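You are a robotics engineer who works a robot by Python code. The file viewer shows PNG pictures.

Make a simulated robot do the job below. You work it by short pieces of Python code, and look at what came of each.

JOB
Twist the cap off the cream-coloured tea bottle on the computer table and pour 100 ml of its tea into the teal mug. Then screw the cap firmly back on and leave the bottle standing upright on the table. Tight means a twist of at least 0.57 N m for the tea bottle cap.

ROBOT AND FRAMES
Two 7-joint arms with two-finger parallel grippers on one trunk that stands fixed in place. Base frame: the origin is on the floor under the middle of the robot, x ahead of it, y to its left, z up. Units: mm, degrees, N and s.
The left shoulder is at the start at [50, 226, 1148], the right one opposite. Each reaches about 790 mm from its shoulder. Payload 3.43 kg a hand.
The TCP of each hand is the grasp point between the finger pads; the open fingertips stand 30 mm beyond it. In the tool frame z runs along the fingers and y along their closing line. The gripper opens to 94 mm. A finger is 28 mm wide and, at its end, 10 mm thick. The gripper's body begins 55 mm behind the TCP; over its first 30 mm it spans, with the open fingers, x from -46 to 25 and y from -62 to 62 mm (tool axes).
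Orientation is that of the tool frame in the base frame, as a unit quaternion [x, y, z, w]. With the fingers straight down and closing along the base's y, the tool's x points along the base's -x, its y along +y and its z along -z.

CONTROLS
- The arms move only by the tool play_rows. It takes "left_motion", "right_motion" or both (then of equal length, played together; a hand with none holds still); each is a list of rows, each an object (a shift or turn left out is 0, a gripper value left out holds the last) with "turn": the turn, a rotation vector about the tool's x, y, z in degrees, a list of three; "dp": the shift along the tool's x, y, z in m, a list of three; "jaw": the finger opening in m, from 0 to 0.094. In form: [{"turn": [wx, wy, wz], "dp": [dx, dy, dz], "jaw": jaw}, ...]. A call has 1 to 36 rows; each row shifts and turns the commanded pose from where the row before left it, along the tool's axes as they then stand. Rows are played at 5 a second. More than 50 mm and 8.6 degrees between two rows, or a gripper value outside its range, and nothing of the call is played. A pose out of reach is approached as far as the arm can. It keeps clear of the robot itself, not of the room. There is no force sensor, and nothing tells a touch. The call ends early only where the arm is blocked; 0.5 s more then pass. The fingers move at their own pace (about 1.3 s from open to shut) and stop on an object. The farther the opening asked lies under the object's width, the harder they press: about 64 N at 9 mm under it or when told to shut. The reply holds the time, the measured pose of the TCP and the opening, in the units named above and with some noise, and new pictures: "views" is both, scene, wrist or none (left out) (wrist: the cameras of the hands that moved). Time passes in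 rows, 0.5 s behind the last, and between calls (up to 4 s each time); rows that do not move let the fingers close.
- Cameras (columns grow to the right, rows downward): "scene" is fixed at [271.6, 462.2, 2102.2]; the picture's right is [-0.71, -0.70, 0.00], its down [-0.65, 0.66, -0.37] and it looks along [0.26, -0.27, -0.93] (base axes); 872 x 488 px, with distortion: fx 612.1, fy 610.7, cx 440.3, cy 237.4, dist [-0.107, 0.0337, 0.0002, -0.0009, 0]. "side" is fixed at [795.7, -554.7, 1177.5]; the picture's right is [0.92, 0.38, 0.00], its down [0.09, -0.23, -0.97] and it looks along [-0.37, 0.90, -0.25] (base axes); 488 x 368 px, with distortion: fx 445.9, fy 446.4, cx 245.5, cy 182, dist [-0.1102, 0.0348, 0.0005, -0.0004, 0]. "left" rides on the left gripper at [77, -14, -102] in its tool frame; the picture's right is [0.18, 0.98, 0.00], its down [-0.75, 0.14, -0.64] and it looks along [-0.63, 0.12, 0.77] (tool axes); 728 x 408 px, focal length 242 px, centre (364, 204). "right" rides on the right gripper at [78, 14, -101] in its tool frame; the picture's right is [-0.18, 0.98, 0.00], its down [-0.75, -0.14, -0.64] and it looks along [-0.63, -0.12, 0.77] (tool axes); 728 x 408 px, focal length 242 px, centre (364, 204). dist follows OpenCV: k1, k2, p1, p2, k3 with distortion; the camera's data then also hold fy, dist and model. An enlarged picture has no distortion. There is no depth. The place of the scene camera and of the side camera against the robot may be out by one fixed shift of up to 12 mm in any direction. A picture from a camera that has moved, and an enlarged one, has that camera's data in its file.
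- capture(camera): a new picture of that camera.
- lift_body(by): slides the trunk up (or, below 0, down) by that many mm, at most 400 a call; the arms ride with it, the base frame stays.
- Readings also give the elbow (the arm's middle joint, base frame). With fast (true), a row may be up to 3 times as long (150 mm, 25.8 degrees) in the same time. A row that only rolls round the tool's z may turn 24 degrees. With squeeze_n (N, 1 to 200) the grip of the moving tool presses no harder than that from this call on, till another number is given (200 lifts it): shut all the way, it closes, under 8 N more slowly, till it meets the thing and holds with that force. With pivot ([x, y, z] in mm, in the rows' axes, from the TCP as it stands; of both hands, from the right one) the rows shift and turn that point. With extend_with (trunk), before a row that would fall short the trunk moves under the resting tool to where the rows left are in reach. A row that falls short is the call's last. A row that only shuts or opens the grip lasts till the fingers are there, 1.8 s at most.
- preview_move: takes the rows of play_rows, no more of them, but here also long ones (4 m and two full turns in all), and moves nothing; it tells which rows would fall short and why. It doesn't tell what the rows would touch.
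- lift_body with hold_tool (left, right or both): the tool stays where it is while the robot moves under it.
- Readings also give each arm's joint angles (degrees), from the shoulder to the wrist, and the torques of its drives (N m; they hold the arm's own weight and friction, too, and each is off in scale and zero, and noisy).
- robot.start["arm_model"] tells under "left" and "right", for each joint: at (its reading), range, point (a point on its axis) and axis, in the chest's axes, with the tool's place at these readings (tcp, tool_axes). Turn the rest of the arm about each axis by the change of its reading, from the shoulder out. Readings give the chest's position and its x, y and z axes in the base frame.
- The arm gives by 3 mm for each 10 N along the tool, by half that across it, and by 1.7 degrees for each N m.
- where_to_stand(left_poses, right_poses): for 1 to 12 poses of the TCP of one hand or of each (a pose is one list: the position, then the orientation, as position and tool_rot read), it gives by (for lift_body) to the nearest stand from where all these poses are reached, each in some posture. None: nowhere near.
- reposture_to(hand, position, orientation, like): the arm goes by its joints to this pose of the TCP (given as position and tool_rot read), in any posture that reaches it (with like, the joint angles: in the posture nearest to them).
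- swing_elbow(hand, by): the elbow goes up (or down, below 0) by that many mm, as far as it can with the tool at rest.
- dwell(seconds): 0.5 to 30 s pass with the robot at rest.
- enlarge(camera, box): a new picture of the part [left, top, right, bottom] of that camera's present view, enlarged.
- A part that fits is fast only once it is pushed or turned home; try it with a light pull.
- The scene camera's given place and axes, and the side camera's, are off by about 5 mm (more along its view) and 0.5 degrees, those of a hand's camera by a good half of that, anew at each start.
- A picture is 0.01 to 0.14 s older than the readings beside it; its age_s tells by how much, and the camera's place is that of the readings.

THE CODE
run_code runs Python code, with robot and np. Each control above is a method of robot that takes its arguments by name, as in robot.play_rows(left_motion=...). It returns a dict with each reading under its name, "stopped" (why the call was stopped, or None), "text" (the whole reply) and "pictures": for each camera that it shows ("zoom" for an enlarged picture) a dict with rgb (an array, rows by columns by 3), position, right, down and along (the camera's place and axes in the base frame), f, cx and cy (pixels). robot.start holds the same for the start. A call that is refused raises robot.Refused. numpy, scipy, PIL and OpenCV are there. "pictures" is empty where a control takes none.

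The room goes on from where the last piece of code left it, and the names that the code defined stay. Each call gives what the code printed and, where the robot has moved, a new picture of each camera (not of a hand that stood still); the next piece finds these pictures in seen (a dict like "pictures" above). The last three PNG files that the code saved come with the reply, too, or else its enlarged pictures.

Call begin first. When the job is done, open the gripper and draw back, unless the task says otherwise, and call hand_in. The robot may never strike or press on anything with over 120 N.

Request:
begin()

```text
The code runs in /workdir/runs/start0.
t: 0.0
left_position: [456.9, 226.5, 1155.4]
left_tool_rot: [-0.001, 1.0, 0.0, -0.001]
left_finger_gap: 94.0
left_joint angles: [105.7, 43.2, -75.2, 89.9, 102.6, -115.2, 51.2]
left_joint torques: [16.66, -2.21, 5.26, -0.85, 0.01, -0.02, -0.08]
left_elbow: [275.4, 420.0, 1214.8]
right_position: [467.0, -80.2, 1089.8]
right_tool_rot: [0.001, 1.0, 0.0, 0.0]
right_finger_gap: 94.1
right_joint angles: [112.8, 24.2, -97.3, 87.5, -69.4, 93.2, -117.4]
right_joint torques: [13.31, -0.02, 6.07, -2.58, -0.08, -0.02, -0.15]
right_elbow: [313.4, -330.5, 1255.8]
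trunk travel left (down, up): [-175.0, 92.0]
chest position: [0.4, -0.2, 1148.4]
chest axes: [[1.0, 0.0, 0.0], [0.0, 1.0, 0.0], [0.0, 0.0, 1.0]]
at 0 s; pictures: scene, right, left, side
```

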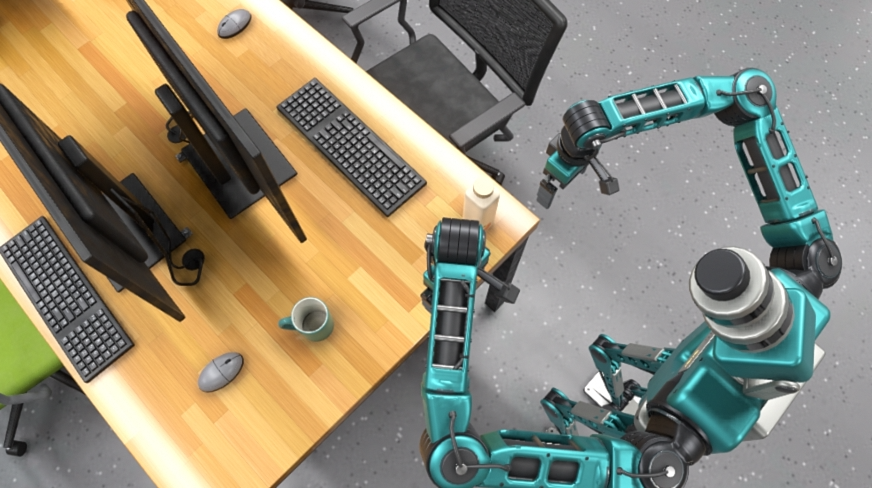

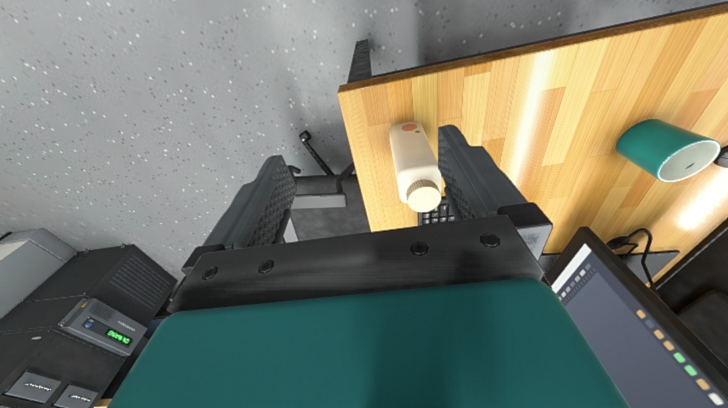

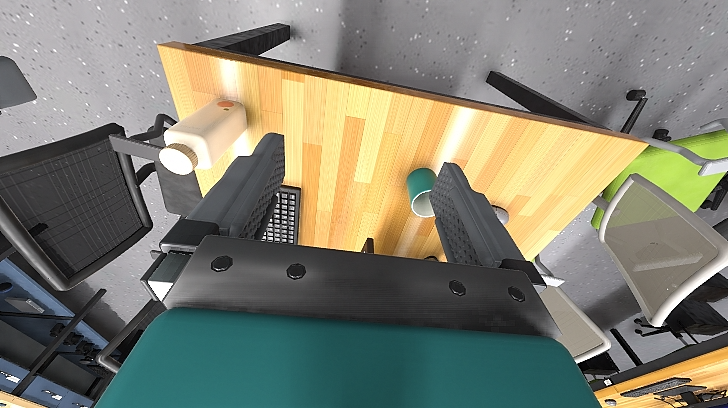

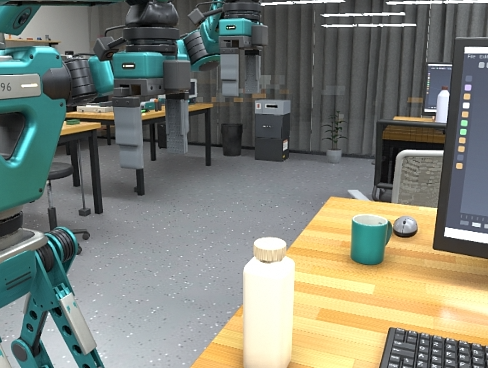

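```python
import json
s=robot.start
for k,v in s.items():
    if k not in('pictures',): print(k, v)
for k,v in s['pictures'].items():
    print(k,{a:(b if a!='rgb' else b.shape) for a,b in v.items()})
r=robot.enlarge(camera='side',box=[200,220,340,368])
r=robot.enlarge(camera='side',box=[330,190,430,280])
r=robot.enlarge(camera='scene',box=[430,160,550,260])
```

```text
stopped None
text t: 0.0
left_position: [456.9, 226.5, 1155.4]
left_tool_rot: [-0.001, 1.0, 0.0, -0.001]
left_finger_gap: 94.0
left_joint angles: [105.7, 43.2, -75.2, 89.9, 102.6, -115.2, 51.2]
left_joint torques: [16.66, -2.21, 5.26, -0.85, 0.01, -0.02, -0.08]
left_elbow: [275.4, 420.0, 1214.8]
right_position: [467.0, -80.2, 1089.8]
right_tool_rot: [0.001, 1.0, 0.0, 0.0]
right_finger_gap: 94.1
right_joint angles: [112.8, 24.2, -97.3, 87.5, -69.4, 93.2, -117.4]
right_joint torques: [13.31, -0.02, 6.07, -2.58, -0.08, -0.02, -0.15]
right_elbow: [313.4, -330.5, 1255.8]
trunk travel left (down, up): [-175.0, 92.0]
chest position: [0.4, -0.2, 1148.4]
chest axes: [[1.0, 0.0, 0.0], [0.0, 1.0, 0.0], [0.0, 0.0, 1.0]]
t 0.0
left_position [456.9, 226.5, 1155.4]
left_tool_rot [-0.001, 1.0, 0.0, -0.001]
left_finger_gap 94.0
left_joint angles [105.7, 43.2, -75.2, 89.9, 102.6, -115.2, 51.2]
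left_joint torques [16.66, -2.21, 5.26, -0.85, 0.01, -0.02, -0.08]
left_elbow [275.4, 420.0, 1214.8]
right_position [467.0, -80.2, 1089.8]
right_tool_rot [0.001, 1.0, 0.0, 0.0]
right_finger_gap 94.1
right_joint angles [112.8, 24.2, -97.3, 87.5, -69.4, 93.2, -117.4]
right_joint torques [13.31, -0.02, 6.07, -2.58, -0.08, -0.02, -0.15]
right_elbow [313.4, -330.5, 1255.8]
trunk travel left (down, up) [-175.0, 92.0]
chest position [0.4, -0.2, 1148.4]
chest axes [[1.0, 0.0, 0.0], [0.0, 1.0, 0.0], [0.0, 0.0, 1.0]]
arm_model {'left': {'at': [105.69, 43.21, -75.17, 89.93, 102.59, -115.17, 51.16], 'range': [[-66.0, 170.0], [-23.0, 147.0], [-147.0, 147.0], [2.0, 144.0], [-164.0, 164.0], [-115.0, 115.0], [-172.0, 172.0]], 'point': [[50.0, 161.2, 0.0], [50.0, 225.6, 0.0], [114.0, 288.0, 18.0], [274.5, 419.5, 68.4], [342.1, 367.0, 112.4], [455.8, 226.3, 197.5], [455.8, 226.3, 142.5]], 'axis': [[0.0, -1.0, 0.0], [-0.2705, 0.0, 0.9627], [-0.7017, -0.6846, -0.1972], [0.4302, -0.1865, -0.8833], [-0.5688, 0.7037, -0.4257], [-0.7779, -0.6284, 0.0006], [0.0002, 0.0007, 1.0]], 'slides': [False, False, False, False, False, False, False], 'tcp': [455.8, 226.2, 7.5], 'tool_axes': [[-1.0, -0.0017, 0.0002], [-0.0017, 1.0, -0.0007], [-0.0002, -0.0007, -1.0]]}, 'right': {'at': [112.81, 24.22, -97.33, 87.48, -69.4, 93.17, -117.43], 'range': [[-66.0, 170.0], [-23.0, 147.0], [-147.0, 147.0], [2.0, 144.0], [-164.0, 164.0], [-115.0, 115.0], [-172.0, 172.0]], 'point': [[50.0, -161.2, 0.0], [50.0, -225.6, 0.0], [126.6, -263.0, 32.2], [313.9, -332.1, 108.2], [373.7, -257.8, 120.5], [465.9, -80.8, 131.6], [465.9, -80.7, 76.6]], 'axis': [[0.0, -1.0, 0.0], [0.3876, 0.0, -0.9218], [0.8407, -0.4102, 0.3535], [-0.3362, 0.1164, 0.9346], [0.461, 0.8856, 0.0556], [-0.887, 0.4617, -0.0001], [0.0002, 0.0003, -1.0]], 'slides':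 [False, False, False, False, False, False, False], 'tcp': [465.9, -80.7, -58.4], 'tool_axes': [[-1.0, 0.0013, -0.0002], [0.0013, 1.0, 0.0003], [0.0002, 0.0003, -1.0]]}}
scene {'position': array([ 271.6,  462.2, 2102.2]), 'right': array([-0.7139, -0.7002,  0.    ]), 'down': array([-0.6502,  0.6629, -0.3712]), 'along': array([ 0.2599, -0.265 , -0.9286]), 'f': 612.1, 'cx': 440.3, 'cy': 237.4, 'fy': 610.7, 'dist': array([-0.107 ,  0.0337,  0.0002, -0.0009,  0.    ]), 'model': 'radial', 'age_s': 0.048, 'rgb': (488, 872, 3)}
right {'position': array([ 389.2,  -66. , 1190.8]), 'right': array([ 1.846e-01,  9.829e-01, -1.000e-04]), 'down': array([ 0.7542, -0.1415,  0.6413]), 'along': array([ 0.6303, -0.1184, -0.7673]), 'f': 242.3, 'cx': 364.0, 'cy': 204.0, 'age_s': 0.027, 'rgb': (408, 728, 3)}
left {'position': array([ 378.9,  211.3, 1256.2]), 'right': array([-1.852e-01,  9.827e-01, -7.000e-04]), 'down': array([0.7539, 0.1425, 0.6414]), 'along': array([ 0.6304,  0.1183, -0.7672]), 'f': 242.3, 'cx': 364.0, 'cy': 204.0, 'age_s': 0.049, 'rgb': (408, 728, 3)}
side {'position': array([ 795.7, -554.7, 1177.5]), 'right': array([0.9239, 0.3827, 0.    ]), 'down': array([ 0.0949, -0.2292, -0.9687]), 'along': array([-0.3707,  0.895 , -0.248 ]), 'f': 445.9, 'cx': 245.5, 'cy': 182.0, 'fy': 446.4, 'dist': array([-0.1102,  0.0348,  0.0005, -0.0004,  0.    ]), 'model': 'radial', 'age_s': 0.037, 'rgb': (368, 488, 3)}
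at 0 s; pictures: 002_zoom.png, 003_zoom.png, 004_zoom.png
```

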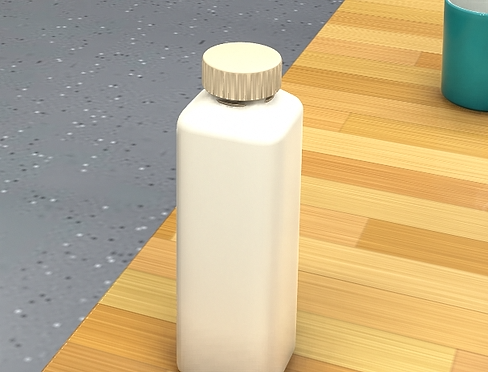

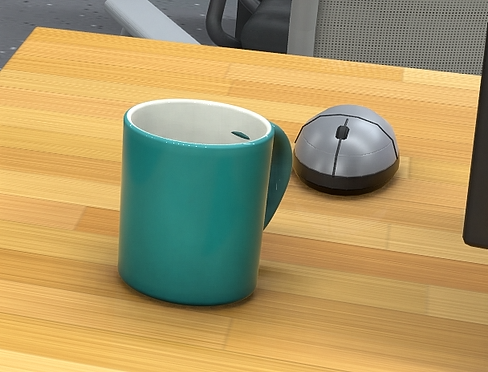

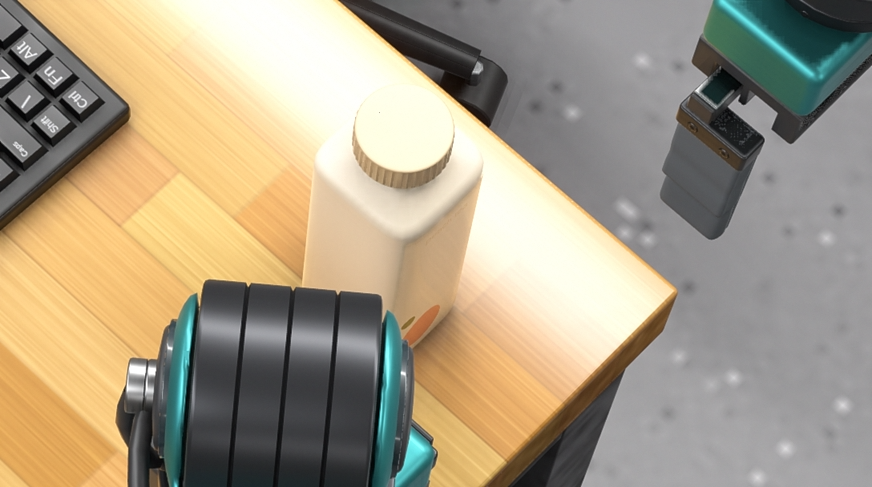

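```python
import cv2, numpy as np
from PIL import Image
from scipy.spatial.transform import Rotation as Rot
from scipy.optimize import least_squares
np.set_printoptions(precision=2,suppress=True,linewidth=160)
def camR(p):
    M=np.array([p['right'],p['down'],p['along']],float)
    u,_,vt=np.linalg.svd(M); return u@vt
def Kof(p): return np.array([[p['f'],0,p['cx']],[0,p.get('fy',p['f']),p['cy']],[0,0,1.]])
def ray(p,uv):
    d=p.get('dist',None)
    d=np.zeros(5) if d is None else np.array(d,float)
    n=cv2.undistortPointsIter(np.array([[uv]],float),Kof(p),d,None,None,(cv2.TERM_CRITERIA_COUNT|cv2.TERM_CRITERIA_EPS,100,1e-10))[0,0]
    v=camR(p).T@np.array([n[0],n[1],1.]); return np.array(p['position'],float),v/np.linalg.norm(v)
def proj(p,X):
    X=np.atleast_2d(np.array(X,float))
    d=p.get('dist',None)
    d=np.zeros(5) if d is None else np.array(d,float)
    Xc=(camR(p)@(X-np.array(p['position'])).T).T
    uv,_=cv2.projectPoints(Xc,np.zeros(3),np.zeros(3),Kof(p),d)
    return uv[:,0].squeeze()
def tri(*obs):
    A=np.zeros((3,3));b=np.zeros(3);rs=[]
    for p,uv in obs:
        o,v=ray(p,uv);M=np.eye(3)-np.outer(v,v);A+=M;b+=M@o;rs.append((o,M))
    X=np.linalg.solve(A,b)
    return X,[round(float(np.linalg.norm(M@(X-o))),1) for o,M in rs]
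def onz(p,uv,z):
    o,v=ray(p,uv);return o+v*(z-o[2])/v[2]
def zoom(cam,box):
    return robot.enlarge(camera=cam,box=[int(b) for b in box])['pictures']['zoom']
def save(img,name):
    Image.fromarray(np.ascontiguousarray(img)).save(name)
P0=robot.start['pictures']
zs=zoom('side',[200,220,340,368]); zs2=zoom('side',[330,190,430,280]); zc=zoom('scene',[430,160,550,260])
print({a:b for a,b in zs.items() if a!='rgb'})
zc2=zoom('scene',[260,280,360,360])
zr=zoom('right',[330,80,500,230])
zl=zoom('left',[140,80,280,190])
print('cap',tri((zs,(242,58)),(zc,(404,129)),(P0['right'],(424,199)),(P0['left'],(177,160))))
print('corner',tri((zc,(677,293)),(P0['right'],(338,93)),(P0['left'],(157,43))))
```

```text
{'position': array([ 795.7, -554.7, 1177.5]), 'right': array([0.92, 0.38, 0.  ]), 'down': array([ 0.09, -0.23, -0.97]), 'along': array([-0.37,  0.9 , -0.25]), 'f': 1091.3, 'cx': 182.2, 'cy': -93.0, 'age_s': 0.037}
cap (array([607.59, -21.27, 942.09]), [5.0, 6.9, 6.9, 4.8])
corner (array([ 503.72, -130.71,  748.81]), [8.8, 4.4, 5.1])
at 0 s; pictures: 008_zoom.png, 009_zoom.png, 010_zoom.png
```

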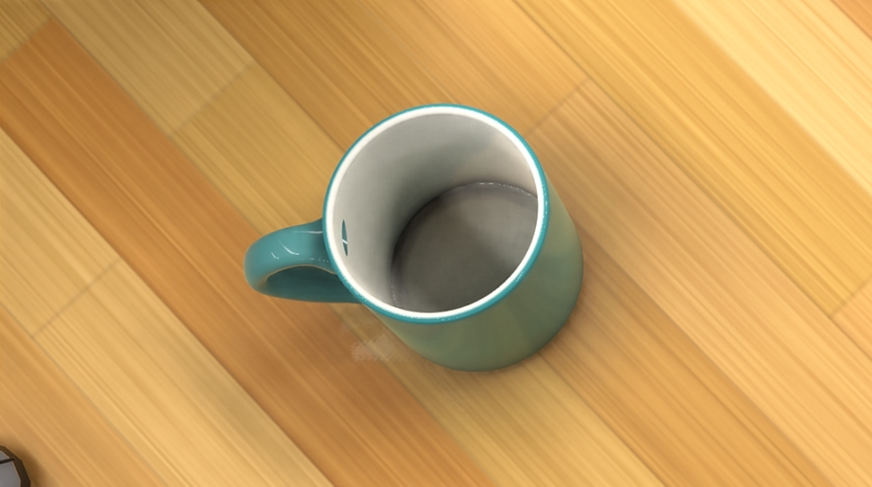

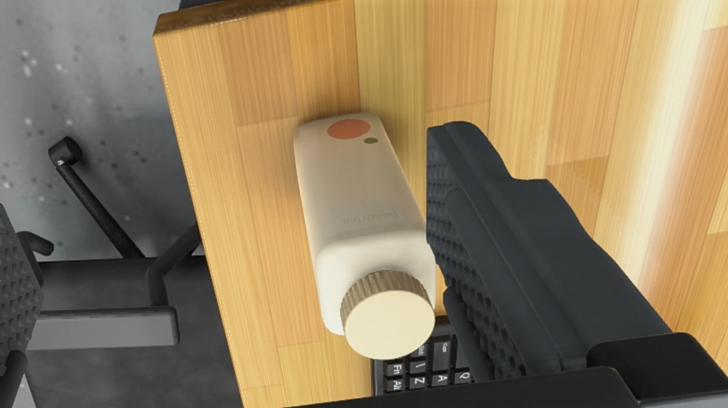

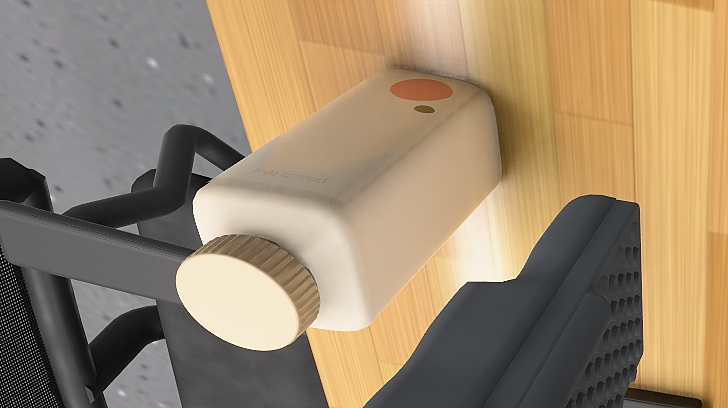

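```python
print('cap',tri((zr,(388,324)),(zl,(238,302))))
print('cap all',tri((zr,(388,324)),(zl,(238,302)),(zs,(242,58)),(zc,(404,129))))
print('cap fixed',tri((zs,(242,58)),(zc,(404,129))))
print('orange',tri((zr,(348,129)),(zl,(421,90))))
print('green',tri((zr,(371,141)),(zl,(424,110))))
print('mug rim',tri((zs2,(198,122)),(zc2,(437,213))))
print('mug rim',tri((zs2,(198,122)),(zc2,(437,213)),(P0['right'],(689,161))))
for uv in [(324,213),(549,213),(437,104),(437,322)]: print(onz(zc2,uv,845))
for n,uv in [('kb',(387,215)),('kb',(426,183)),('kb',(316,78)),('mon edge',(304,240)),('mouse',(220,372)),('corner',(538,219)),('edge',(275,487))]: print(n,onz(P0['scene'],uv,750))
print('monitor', tri((P0['scene'],(304,240)),(P0['side'],(434,248))), tri((P0['scene'],(304,240)),(P0['side'],(455,38))))
print('monitor', tri((P0['scene'],(304,240)),(P0['right'],(583,227))))
zr2=zoom('right',[600,100,728,200])
zl2=zoom('left',[380,140,480,230])
```

```text
cap (array([603.8 , -25.53, 942.4 ]), [3.3, 3.3])
cap all (array([607.99, -21.66, 942.73]), [7.4, 4.8, 4.6, 7.0])
cap fixed (array([610.25, -15.77, 945.06]), [1.6, 1.6])
orange (array([572.39, -19.8 , 780.86]), [2.8, 2.8])
green (array([572.78,  -8.96, 803.46]), [2.8, 2.8])
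mug rim (array([694.38, 423.91, 848.14]), [0.6, 0.6])
mug rim (array([692.24, 424.82, 843.29]), [4.3, 4.3, 7.4])
[724.55 451.84 845.  ]
[667.91 396.29 845.  ]
[726.25 397.73 845.  ]
[666.63 449.56 845.  ]
kb [782.94 124.76 750.  ]
kb [776.82  -2.5  750.  ]
kb [1212.82  -20.14  750.  ]
mon edge [877.6  308.81 750.  ]
mouse [773.43 649.58 750.  ]
corner [ 515.17 -123.25  750.  ]
edge [502.4  719.45 750.  ]
monitor (array([834.06, 319.15, 842.41]), [2.0, 2.0]) (array([ 760.77,  351.47, 1203.81]), [79.2, 79.2])
monitor (array([837.97, 320.09, 829.91]), [4.0, 4.0])
at 0 s; pictures: 011_zoom.png, 012_zoom.png
```

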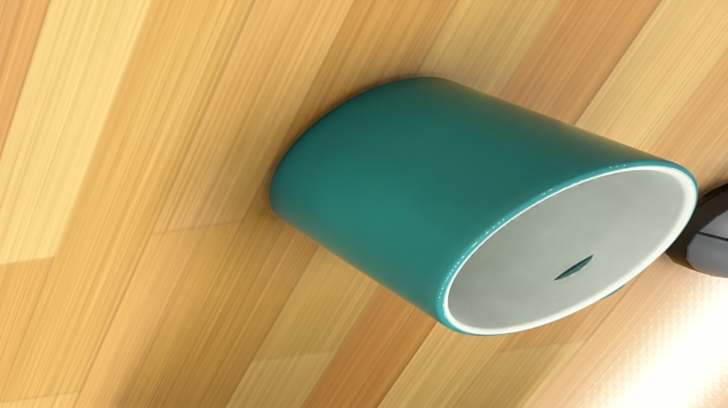

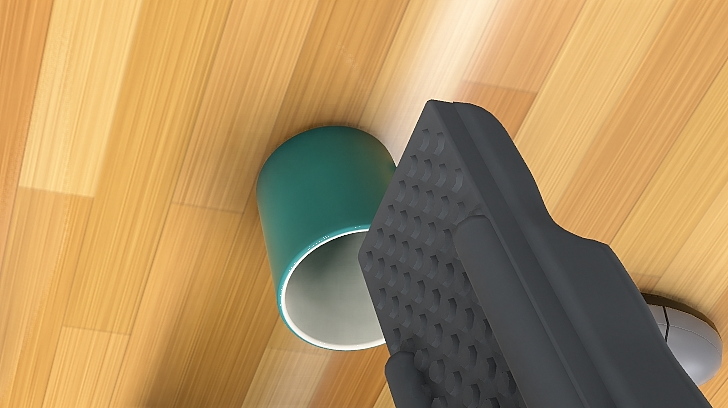

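```python
AM=robot.start['arm_model']
def fk(hand,q,chest=(0,0,1148.4),allpts=False):
    m=AM[hand];R=np.eye(3);t=np.zeros(3);pts=[];axs=[]
    for i in range(7):
        a=np.array(m['axis'][i]);a=a/np.linalg.norm(a);p=np.array(m['point'][i])
        pts.append(R@p+t+np.array(chest));axs.append(R@a)
        Ri=Rot.from_rotvec(a*np.radians(q[i]-m['at'][i])).as_matrix()
        t=R@(p-Ri@p)+t;R=R@Ri
    P=R@np.array(m['tcp'])+t+np.array(chest);Rt=R@np.array(m['tool_axes']).T
    if allpts: return P,Rt,np.array(pts),np.array(axs)
    return P,Rt
def ik(hand,P,R,q0,chest=(0,0,1148.4),w=0.02):
    rg=np.array(AM[hand]['range']);q0=np.clip(np.array(q0,float),rg[:,0]+1.01,rg[:,1]-1.01)
    def f(q):
        p,r=fk(hand,q,chest)
        return np.r_[p-P,np.degrees(Rot.from_matrix(r@R.T).as_rotvec())*4,w*(q-q0)]
    s=least_squares(f,q0,bounds=(rg[:,0]+1,rg[:,1]-1))
    return s.x,float(np.linalg.norm(s.fun[:6]))
ST=dict(robot.start)
def upd(r):
    for k,v in r.items():
        if k!='pictures': ST[k]=v
    if r.get('stopped'): print('STOPPED',r['stopped'])
    return r
def pose(h): return np.array(ST[h+'_position'],float),Rot.from_quat(ST[h+'_tool_rot']).as_matrix()
def Rside(yaw=0,roll=0,pitch=0):
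    # tool z horizontal at heading yaw, tool x up; roll about tool z
    R0=np.array([[0,0,1.],[0,-1,0],[1,0,0]]).T
    return Rot.from_euler('z',yaw,degrees=True).as_matrix()@Rot.from_euler('y',pitch,degrees=True).as_matrix()@R0@Rot.from_euler('z',roll,degrees=True).as_matrix()
def Rdown(yaw=0):
    return Rot.from_euler('z',yaw,degrees=True).as_matrix()@np.diag([-1.,1,-1])
def quat(R): return [float(x) for x in Rot.from_matrix(R).as_quat()]
def show(*hs):
    for h in hs or ('left','right'):
        p,R=pose(h);print(h,p,'x',R[:,0].round(3).tolist(),'z',R[:,2].round(3).tolist(),'gap',ST[h+'_finger_gap'],'\n   q',ST[h+'_joint angles'],'tau',ST[h+'_joint torques'],'elbow',ST[h+'_elbow'])
    print('t',ST['t'],'chest',ST['chest position'])
for cz in (1148,1080,1020):
    ch=(0,0,cz)
    print('chest',cz)
    for q0 in ([60,30,-60,80,0,0,0],[60,30,-60,80,90,-50,90],[60,30,-60,80,-90,50,-90],[60,30,-60,80,90,-50,-90]):
        q,e=ik('left',np.array([604,-22,830.]),Rside(),q0,ch);print(' grasp',q.round(0),round(e,1),fk('left',q,ch,True)[2][3].round(0))
        q2,e=ik('left',np.array([690,300,880.]),Rside(0,-85),q,ch);print('   pour',q2.round(0),round(e,1),fk('left',q2,ch,True)[2][3].round(0), (Rside(0,-85)[:,0]))
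    q,e=ik('right',np.array([604,-22,955.]),Rdown(),ST['right_joint angles'],ch);print(' right',q.round(0),round(e,1))
print(robot.where_to_stand(left_poses=[[604,-22,830]+quat(Rside()),[690,300,880]+quat(Rside(0,-85))],right_poses=[[604,-22,955]+quat(Rdown())])['text'])
```

```text
chest 1148
 grasp [ 53.   1. -98.  58. -40. -68. -63.] 0.0 [292. 210. 964.]
   pour [ 52.  39. -76.  64. -60. -34.  38.] 0.0 [250. 400. 999.] [0.   1.   0.09]
 grasp [ 24. -11. -39.  58.  89.  39. 101.] 0.0 [187. 157. 885.]
   pour [ 28.  14.  -8.  64. 135.   1. 146.] 0.0 [206. 299. 897.] [0.   1.   0.09]
 grasp [ 24. -11. -39.  58. -91. -39. -79.] 0.0 [187. 157. 885.]
   pour [ 28.  14.  -8.  64. -45.  -1. -34.] 0.0 [206. 299. 897.] [0.   1.   0.09]
 grasp [  64.   -3. -120.   58.  -22.  -75.  -52.] 0.0 [ 318.  193. 1008.]
   pour [  66.   39. -104.   64.  -50.  -43.   49.] 0.0 [ 277.  400. 1044.] [0.   1.   0.09]
 right [  93.   -7. -104.   27.  -76.   86. -146.] 0.1
chest 1080
 grasp [ 61.   6. -98.  72. -31. -74. -71.] 0.0 [314. 237. 929.]
   pour [ 33.  29. -27.  75. -30. -16. -28.] 0.0 [213. 365. 864.] [0.   1.   0.09]
 grasp [ 21. -14. -32.  72. 101.  35.  77.] 0.0 [171. 144. 813.]
   pour [ 31.  23. -18.  75. 163.  14. 130.] 0.0 [210. 341. 848.] [0.   1.   0.09]
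 grasp [  21.  -14.  -32.   72.  -79.  -35. -103.] 0.0 [171. 144. 813.]
   pour [ 30.  21. -15.  75. -11. -13. -58.] 0.0 [209. 332. 843.] [0.   1.   0.09]
 grasp [  69.    4. -111.   72.  -21.  -77.  -63.] 0.0 [332. 227. 966.]
   pour [ 59.  45. -78.  75. -43. -34.  24.] 0.0 [248. 426. 965.] [0.   1.   0.09]
 right [  99.   -9. -102.   23.  -74.   93. -148.] 0.1
chest 1020
 grasp [ 69.   8. -99.  81. -22. -78. -75.] 0.0 [332. 250. 909.]
   pour [ 43.  40. -42.  82. -21. -26. -22.] 0.0 [228. 409. 855.] [0.   1.   0.09]
 grasp [ 25. -12. -35.  81. 117.  41.  62.] 0.0 [188. 152. 758.]
   pour [ 40.  36. -35.  82. 163.  25. 149.] 0.1 [225. 397. 839.] [0.   1.   0.09]
 grasp [  25.  -12.  -35.   81.  -63.  -41. -118.] 0.0 [188. 152. 758.]
   pour [ 32.  18.  -7.  82.   8. -23. -83.] 0.0 [221. 317. 786.] [0.   1.   0.09]
 grasp [  73.    7. -105.   81.  -18.  -79.  -71.] 0.0 [340. 246. 928.]
   pour [ 50.  44. -54.  82. -25. -29.  -8.] 0.0 [233. 426. 882.] [0.   1.   0.09]
 right [ 104.  -16. -101.    8.  -73.  100. -156.] 3.3
by: None
at 0 s; pictures: scene, side
```

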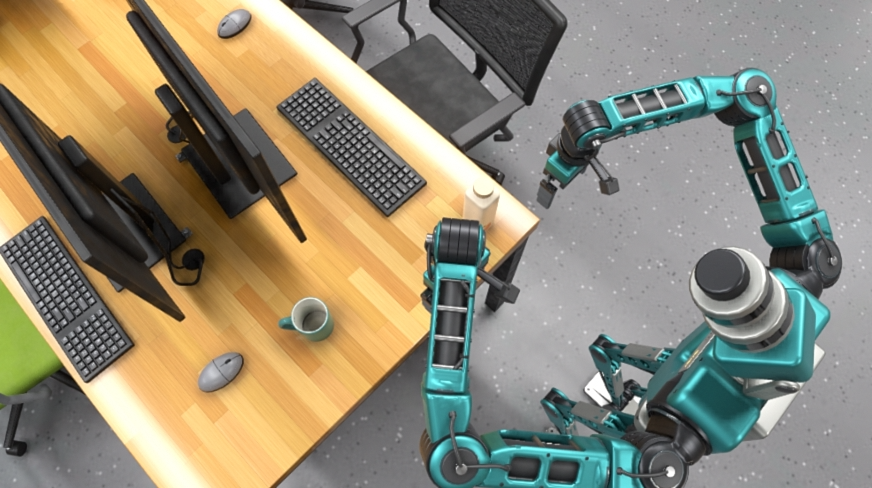

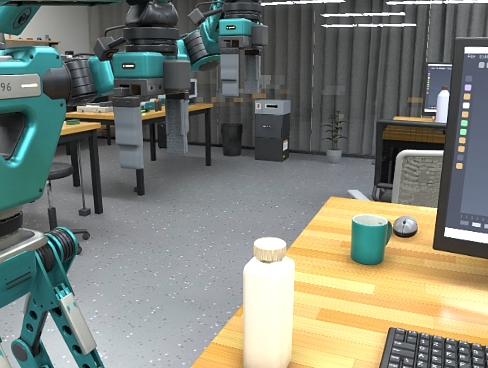

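```python
CMD={h:pose(h) for h in('left','right')}
def mkrows(P0_,R0_,wps,step=25,ang=6):
    rows=[];P,R=P0_.copy(),R0_.copy()
    for Pt,Rt in wps:
        Pt=np.array(Pt,float)
        rv=Rot.from_matrix(R.T@Rt).as_rotvec()
        n=max(1,int(np.ceil(max(np.linalg.norm(Pt-P)/step,np.degrees(np.linalg.norm(rv))/ang)-1e-6)))
        d=(Pt-P)/n
        for i in range(n):
            rows.append({'dp':[float(x) for x in R.T@d/1000],'turn':[float(x) for x in np.degrees(rv/n)]})
            R=R@Rot.from_rotvec(rv/n).as_matrix();P=P+d
    return rows,P,R
def go(h,P=None,R=None,step=25,ang=6,jaw=None,wps=None,frm=None,**kw):
    P0_,R0_=CMD[h] if frm is None else pose(h)
    if wps is None: wps=[(P0_ if P is None else P,R0_ if R is None else R)]
    rows,Pe,Re=mkrows(P0_,R0_,wps,step,ang)
    if jaw is not None: rows[0]['jaw']=jaw/1000
    for i in range(0,len(rows),36):
        r=upd(robot.play_rows(**{h+'_motion':rows[i:i+36]},**kw))
        if r['stopped'] or 'short' in r['text']:
            print(r['text']);CMD[h]=pose(h);return r
    CMD[h]=(Pe,Re)
    p,Rm=pose(h)
    print(h,'at',p,'err',p-Pe,np.degrees(Rot.from_matrix(Rm@Re.T).as_rotvec()),'gap',ST[h+'_finger_gap'])
    return r
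def prev(h,wps):
    rows,_,_=mkrows(*CMD[h],wps,100,20)
    print(robot.preview_move(**{h+'_motion':rows})['text'])
q,e=ik('left',np.array([520,300,1050.]),Rside(),[60,30,-70,100,-30,-50,-50]);print(q,e)
r=upd(robot.reposture_to(hand='left',position=[520,300,1050],orientation=quat(Rside()),like=[float(x) for x in q]))
print(r['text']);CMD['left']=(np.array([520,300,1050.]),Rside());show()
```

```text
[ 58.76  75.23 -76.88 126.28 -23.73 -52.04 -78.38] 0.008664958490309686
t: 3.5
left_position: [521.2, 300.2, 1049.1]
left_tool_rot: [0.708, 0.0, 0.706, 0.0]
left_finger_gap: 94.0
left_joint angles: [59.1, 75.5, -76.5, 126.5, -22.8, -51.7, -79.0]
left_joint torques: [11.35, 4.32, 5.65, 1.56, -0.74, -0.17, -0.12]
left_elbow: [135.1, 514.0, 1099.6]
right_position: [466.9, -80.2, 1089.9]
right_tool_rot: [0.001, 1.0, 0.0, 0.0]
right_finger_gap: 94.1
right_joint angles: [113.0, 24.1, -97.1, 87.2, -69.3, 93.5, -117.5]
right_joint torques: [13.2, -0.31, 6.32, -2.32, -0.06, -0.05, -0.2]
right_elbow: [316.3, -334.0, 1254.7]
trunk travel left (down, up): [-175.0, 92.0]
chest position: [-0.2, 0.5, 1144.1]
chest axes: [[1.0, 0.0, 0.0001], [0.0, 1.0, 0.0], [-0.0001, 0.0, 1.0]]
left [ 521.2  300.2 1049.1] x [0.003, 0.0, 1.0] z [1.0, 0.0, -0.003] gap 94.0 
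   q [59.1, 75.5, -76.5, 126.5, -22.8, -51.7, -79.0] tau [11.35, 4.32, 5.65, 1.56, -0.74, -0.17, -0.12] elbow [135.1, 514.0, 1099.6]
right [ 466.9  -80.2 1089.9] x [-1.0, 0.002, 0.0] z [0.0, 0.0, -1.0] gap 94.1 
   q [113.0, 24.1, -97.1, 87.2, -69.3, 93.5, -117.5] tau [13.2, -0.31, 6.32, -2.32, -0.06, -0.05, -0.2] elbow [316.3, -334.0, 1254.7]
t 3.5 chest [-0.2, 0.5, 1144.1]
at 4 s; pictures: scene, left, side
```

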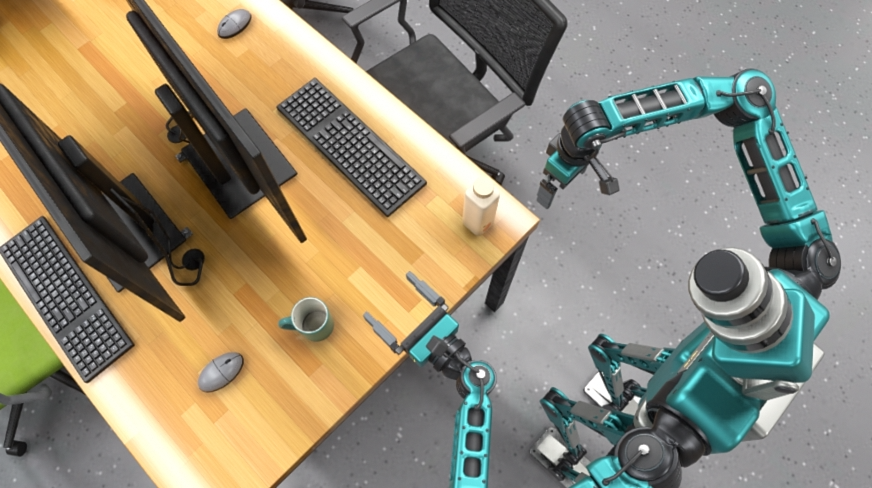

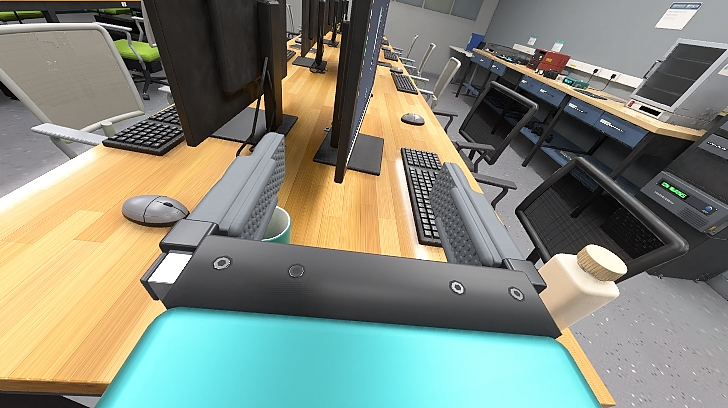

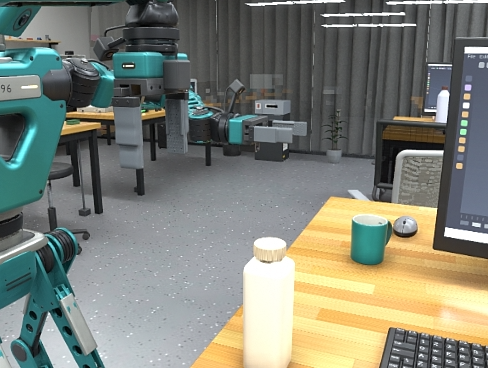

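```python
wps=[([600,400,1000],Rside(0,0,30)),([660,412,935],Rside(0,0,42))]
prev('left',wps)
go('left',wps=wps);show('left')
def zoomat(cam,X,half,pic=None):
    p=pic or robot.capture(camera=cam)['pictures'][cam]
    u,v=proj(p,X);H,W=p['rgb'].shape[:2]
    hw=half*W/H
    u=min(max(u,hw),W-hw);v=min(max(v,half),H-half)
    return zoom(cam,[round(u-hw),round(v-half),round(u+hw),round(v+half)])
MUG=np.array([690,422,843.])
m1=zoomat('left',MUG-[0,0,15],62)
```

```text
every row is in reach
left at [660.5 411.4 936.5] err [ 0.5 -0.6  1.5] [-0.16 -0.16 -0.2 ] gap 94.0
left [660.5 411.4 936.5] x [0.667, -0.0, 0.745] z [0.745, -0.004, -0.667] gap 94.0 
   q [79.2, 55.9, -88.7, 70.4, 67.8, -35.0, -154.3] tau [17.82, 2.57, 5.79, 0.35, -0.24, 0.57, -0.07] elbow [234.9, 464.5, 1111.8]
t 6.0 chest [-0.3, 0.6, 1144.1]
at 6 s; pictures: scene, left, side, 020_zoom.png
```

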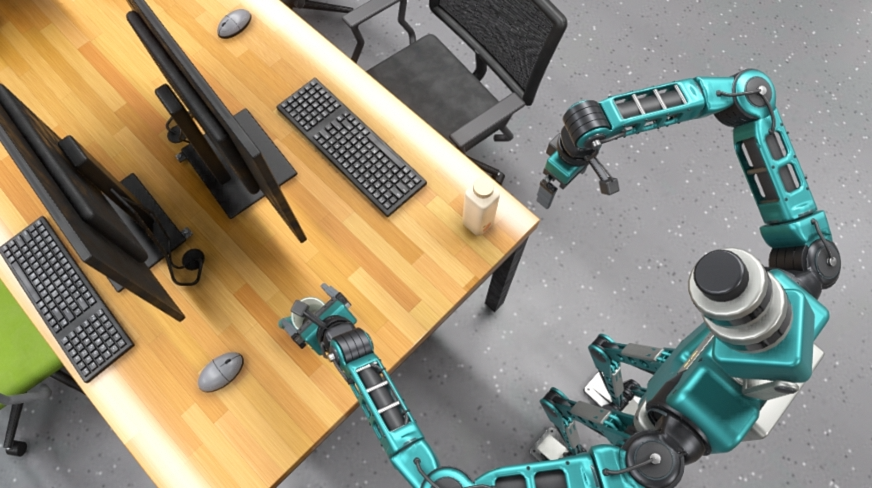

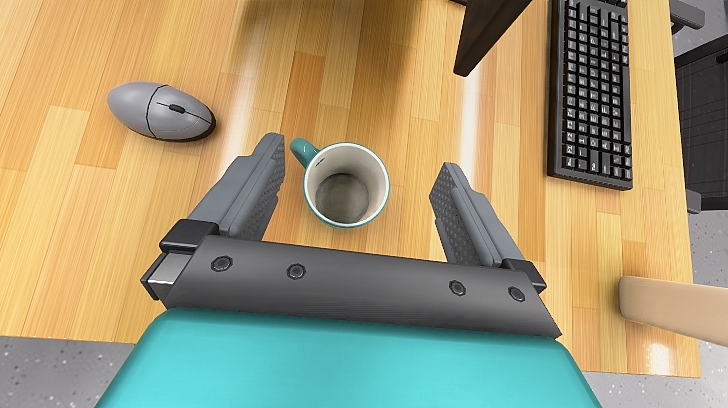

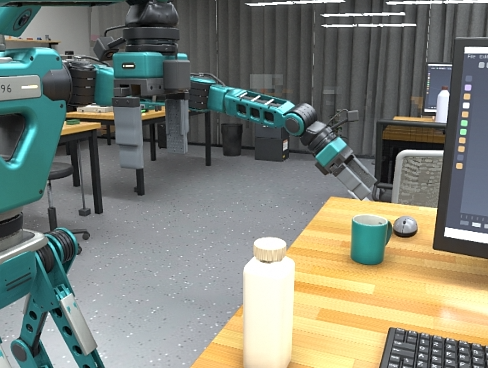

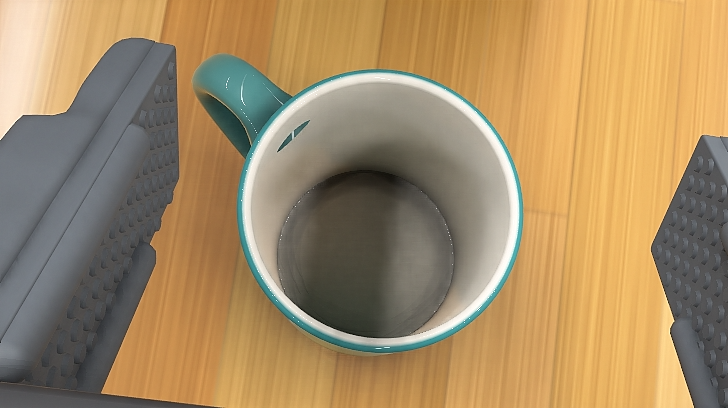

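```python
go('left',[655,367,935]); m2=zoomat('left',MUG-[0,0,15],62)
go('left',[655,447,935]); m3=zoomat('left',MUG-[0,0,15],62)
go('left',[580,412,935]); m4=zoomat('left',MUG-[0,0,25],62)
```

```text
left at [656.8 368.4 935.2] err [1.8 1.4 0.2] [ 0.   -0.41  0.  ] gap 94.0
left at [654.1 446.1 934.9] err [-0.9 -0.9 -0.1] [-0.1  -0.41 -0.05] gap 94.0
left at [579.6 411.1 935.7] err [-0.4 -0.9  0.7] [ 0.   -0.41  0.  ] gap 94.0
at 9 s; pictures: scene, left, side, 024_zoom.png, 027_zoom.png, 030_zoom.png
```

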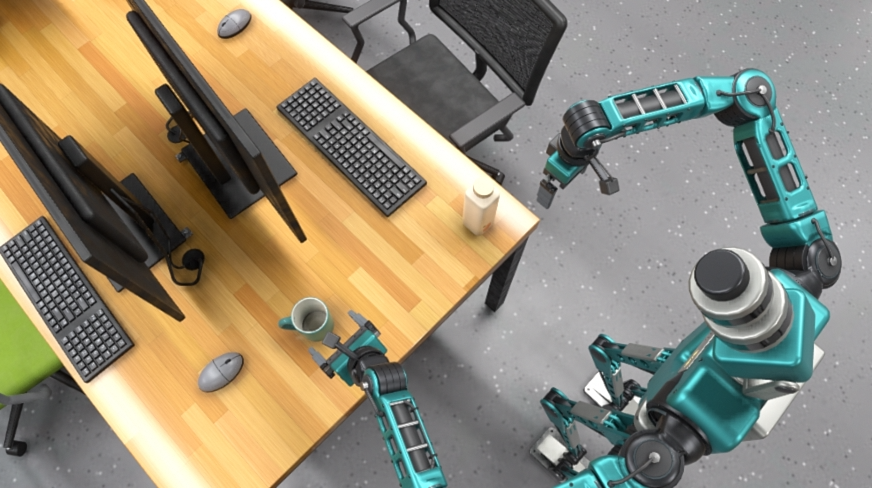

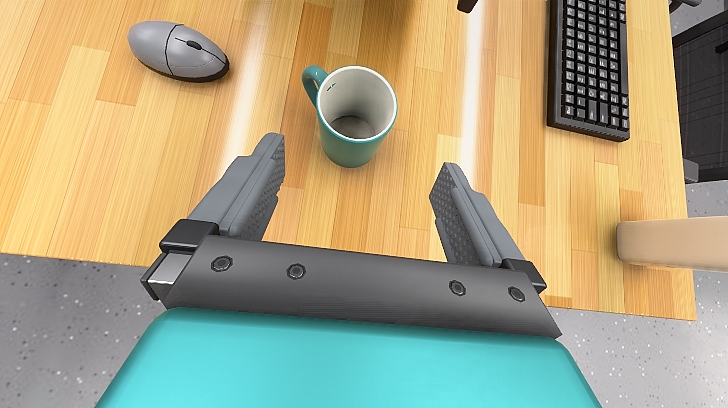

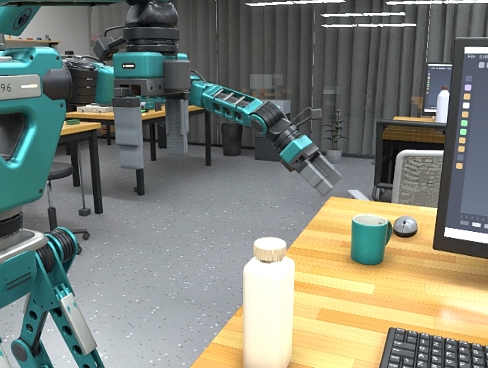

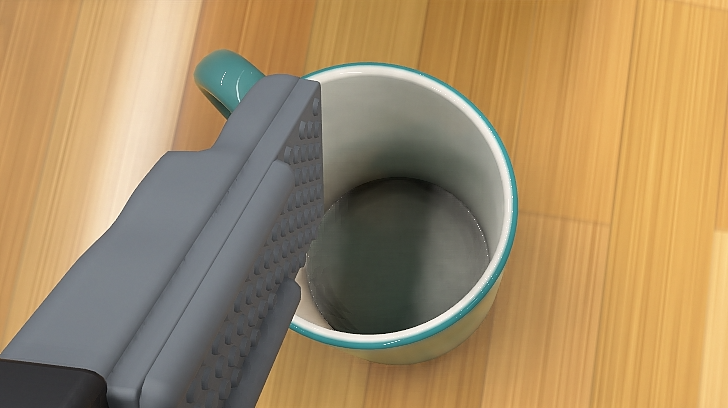

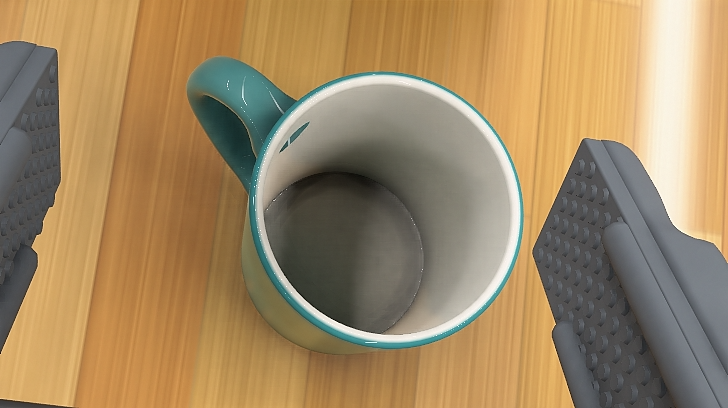

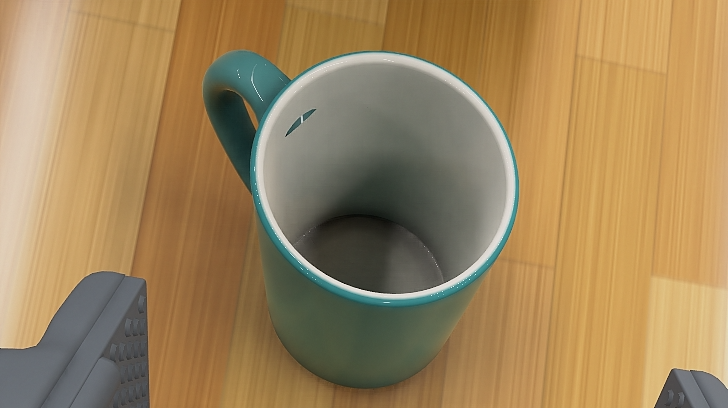

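```python
from scipy.ndimage import map_coordinates, gaussian_filter
def circ(c,r,n=360,a0=0,a1=360):
    a=np.radians(np.linspace(a0,a1,n,endpoint=False));return np.c_[c[0]+r*np.cos(a),c[1]+r*np.sin(a),np.full(n,c[2])]
def rimpts(p,c,r0=33,r1=44):
    img=gaussian_filter(p['rgb'].astype(float),(0.7,0.7,0));out=[]
    for a in np.radians(np.arange(0,360,4)):
        rr=np.linspace(r0,r1,111);uv=proj(p,np.c_[c[0]+rr*np.cos(a),c[1]+rr*np.sin(a),np.full(111,c[2])])
        ch=[map_coordinates(img[...,k],[uv[:,1],uv[:,0]],order=1) for k in range(3)]
        R_=ch[0];teal=(ch[1]-ch[0])
        i=np.argmax(teal)
        if teal[i]<40 or i<8: continue
        j=np.argmin(np.gradient(R_)[:i+1])
        if R_[max(0,j-12):j+1].max()<150: continue
        out.append(uv[j])
    return np.array(out)
def fitcirc(obs,x0,fixz=None):
    def f(x):
        z=x[2] if fixz is None else fixz
        return np.concatenate([[np.hypot(*(onz(p,uv,z)[:2]-x[:2]))-x[3] for uv in pts] for p,pts in obs]+[[1e-4*(x[2]-x0[2])]])
    s=least_squares(f,x0,loss='soft_l1',f_scale=0.3);return s.x,np.sqrt(np.mean(s.fun**2))
obs=[(p,rimpts(p,MUG,30,48)) for p in(m1,m2,m3,m4)]
print([len(o[1]) for o in obs])
x,e=fitcirc(obs,[690,422,843,38]);print('rim',x,e)
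for o in obs: print(fitcirc([o],x,x[2]))
fl=[(m1,[(362,170),(320,182),(295,205),(280,240),(282,280),(400,178),(430,199),(448,230),(453,262),(444,298),(420,326)]),
(m2,[(400,177),(360,185),(330,208),(308,255),(315,300),(440,187),(470,210),(487,245)]),
(m3,[(337,172),(300,180),(270,203),(375,181),(405,205),(422,245),(418,290),(395,324)]),
(m4,[(360,214),(325,221),(297,242),(395,222),(425,244),(442,275)])]
xf,e=fitcirc(fl,[690,422,755,35]);print('floor',xf,e)
def overlay(p,curves,name,sc=2,col=(255,0,0)):
    im=cv2.resize(p['rgb'],None,fx=sc,fy=sc,interpolation=cv2.INTER_CUBIC)
    for c in curves:
        for u in np.atleast_2d(proj(p,c)): cv2.circle(im,(int(round((u[0]+.5)*sc-.5)),int(round((u[1]+.5)*sc-.5))),1,col,-1)
    save(im,name)
overlay(m1,[circ(x[:3],x[3],60),circ(xf[:3],xf[3],60)],'o1.png')
overlay(m4,[circ(x[:3],x[3],60),circ(xf[:3],xf[3],60)],'o2.png')
RIM=x;FLOOR=xf
# table height from plank joints
print(tri((m1,(525,210)),(m2,(521,214)),(m4,(503,258))))
```

```text
[90, 58, 90, 69]
rim [687.21 417.06 842.91  38.71] 0.6092501992876985
(array([687.07, 416.81, 842.91,  38.83]), np.float64(0.16119392735555557))
(array([687.39, 418.16, 842.91,  38.81]), np.float64(0.8933193400225845))
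(array([687.29, 417.19, 842.91,  38.83]), np.float64(0.17890137871820735))
(array([686.81, 416.77, 842.91,  38.36]), np.float64(0.10917779343410847))
floor [686.81 417.15 754.63  34.09] 0.3292419682446868
(array([703.38, 368.85, 784.65]), [6.1, 6.9, 5.7])
at 9 s; pictures: o1.png, o2.png
```

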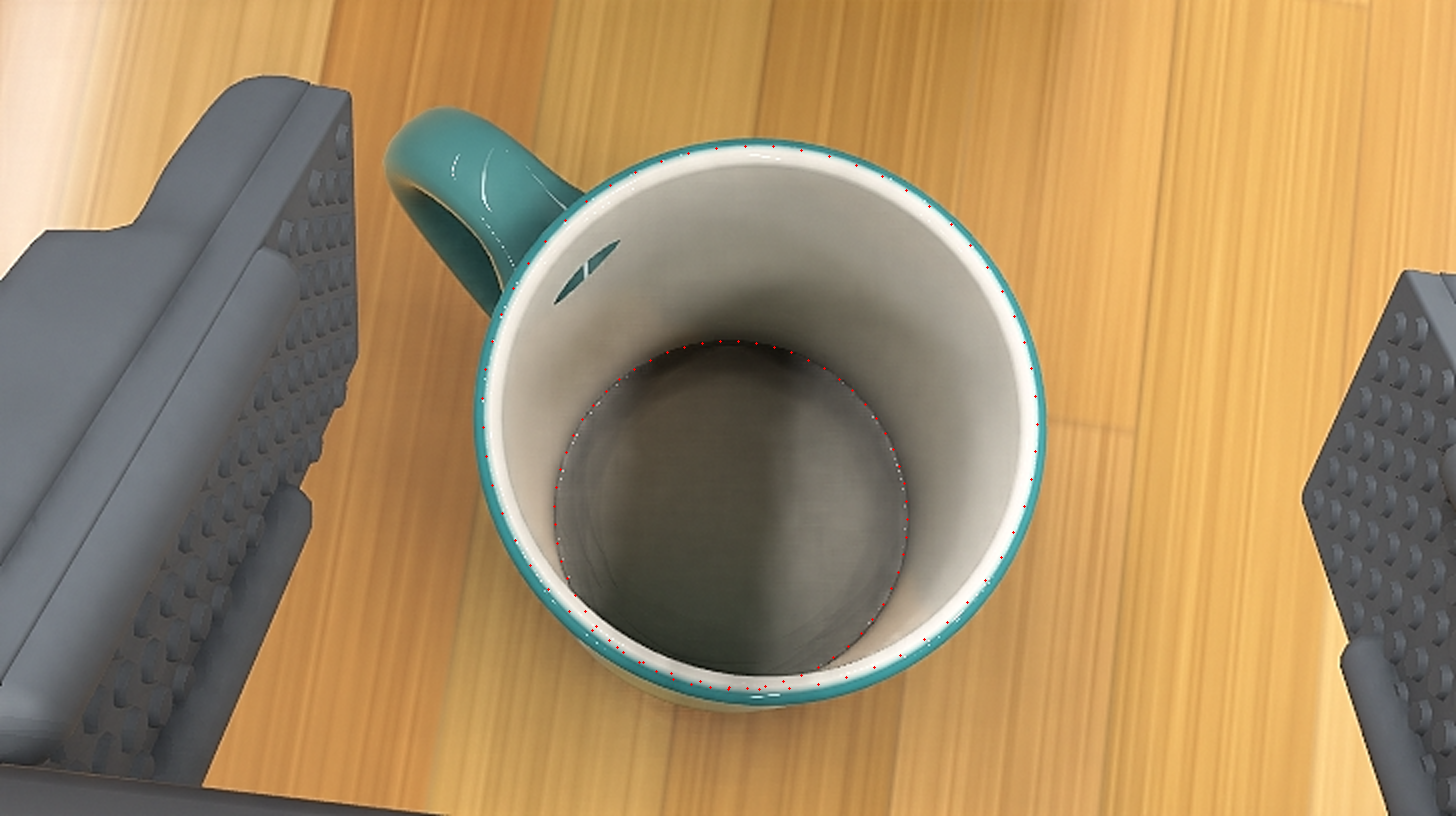

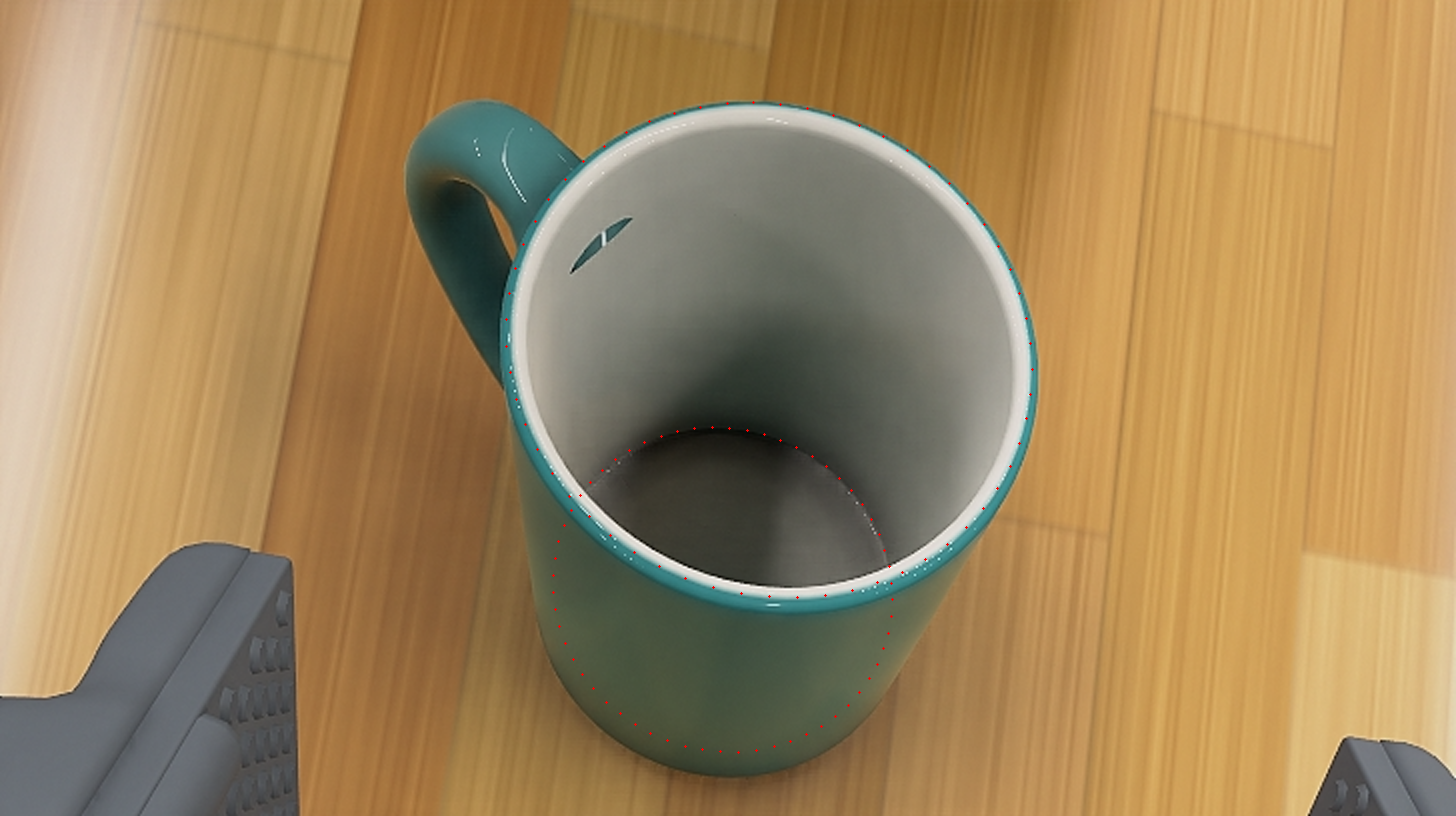

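```python
print('table',tri((m1,(566,215)),(m2,(610,224)),(m4,(553,268))),tri((m1,(525,210)),(m2,(521,214)),(m4,(503,260)))) 
for uv in [(251,215),(510,210),(380,82)]: 
    X=onz(m1,uv,841);print('inner',np.hypot(*(X[:2]-RIM[:2])))
for uv in [(368,388),(320,377),(285,350),(420,367)]:
    X=onz(m4,uv,750);print('outer bottom',np.hypot(*(X[:2]-RIM[:2])))
wps=[([500,380,960],Rside(0,0,20)),([480,150,900],Rside(0,0,0))]
prev('left',wps);go('left',wps=wps);show('left')
BOT=np.array([604,-22,845.])
b1=zoomat('left',BOT,120)
```

```text
table (array([717.39, 337.31, 745.18]), [0.4, 0.5, 0.3]) (array([703.67, 368.58, 783.07]), [6.2, 7.1, 6.0])
inner 36.235745153249105
inner 36.77088941219594
inner 36.652620335654326
outer bottom 38.19708457471688
outer bottom 38.03287827750462
outer bottom 38.592906023347965
outer bottom 37.2098841693936
every row is in reach
left at [478.1 150.5 899.3] err [-1.9  0.5 -0.7] [-0.08  0.    0.08] gap 94.0
left [478.1 150.5 899.3] x [-0.0, 0.001, 1.0] z [1.0, 0.001, -0.0] gap 94.0 
   q [44.2, 43.8, -90.4, 115.5, -47.5, -77.7, -76.3] tau [11.66, 2.37, 4.95, 3.04, -1.0, -0.25, -0.08] elbow [213.0, 420.8, 978.4]
t 12.5 chest [-0.2, 0.6, 1147.4]
at 12 s; pictures: scene, left, side, 035_zoom.png
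```

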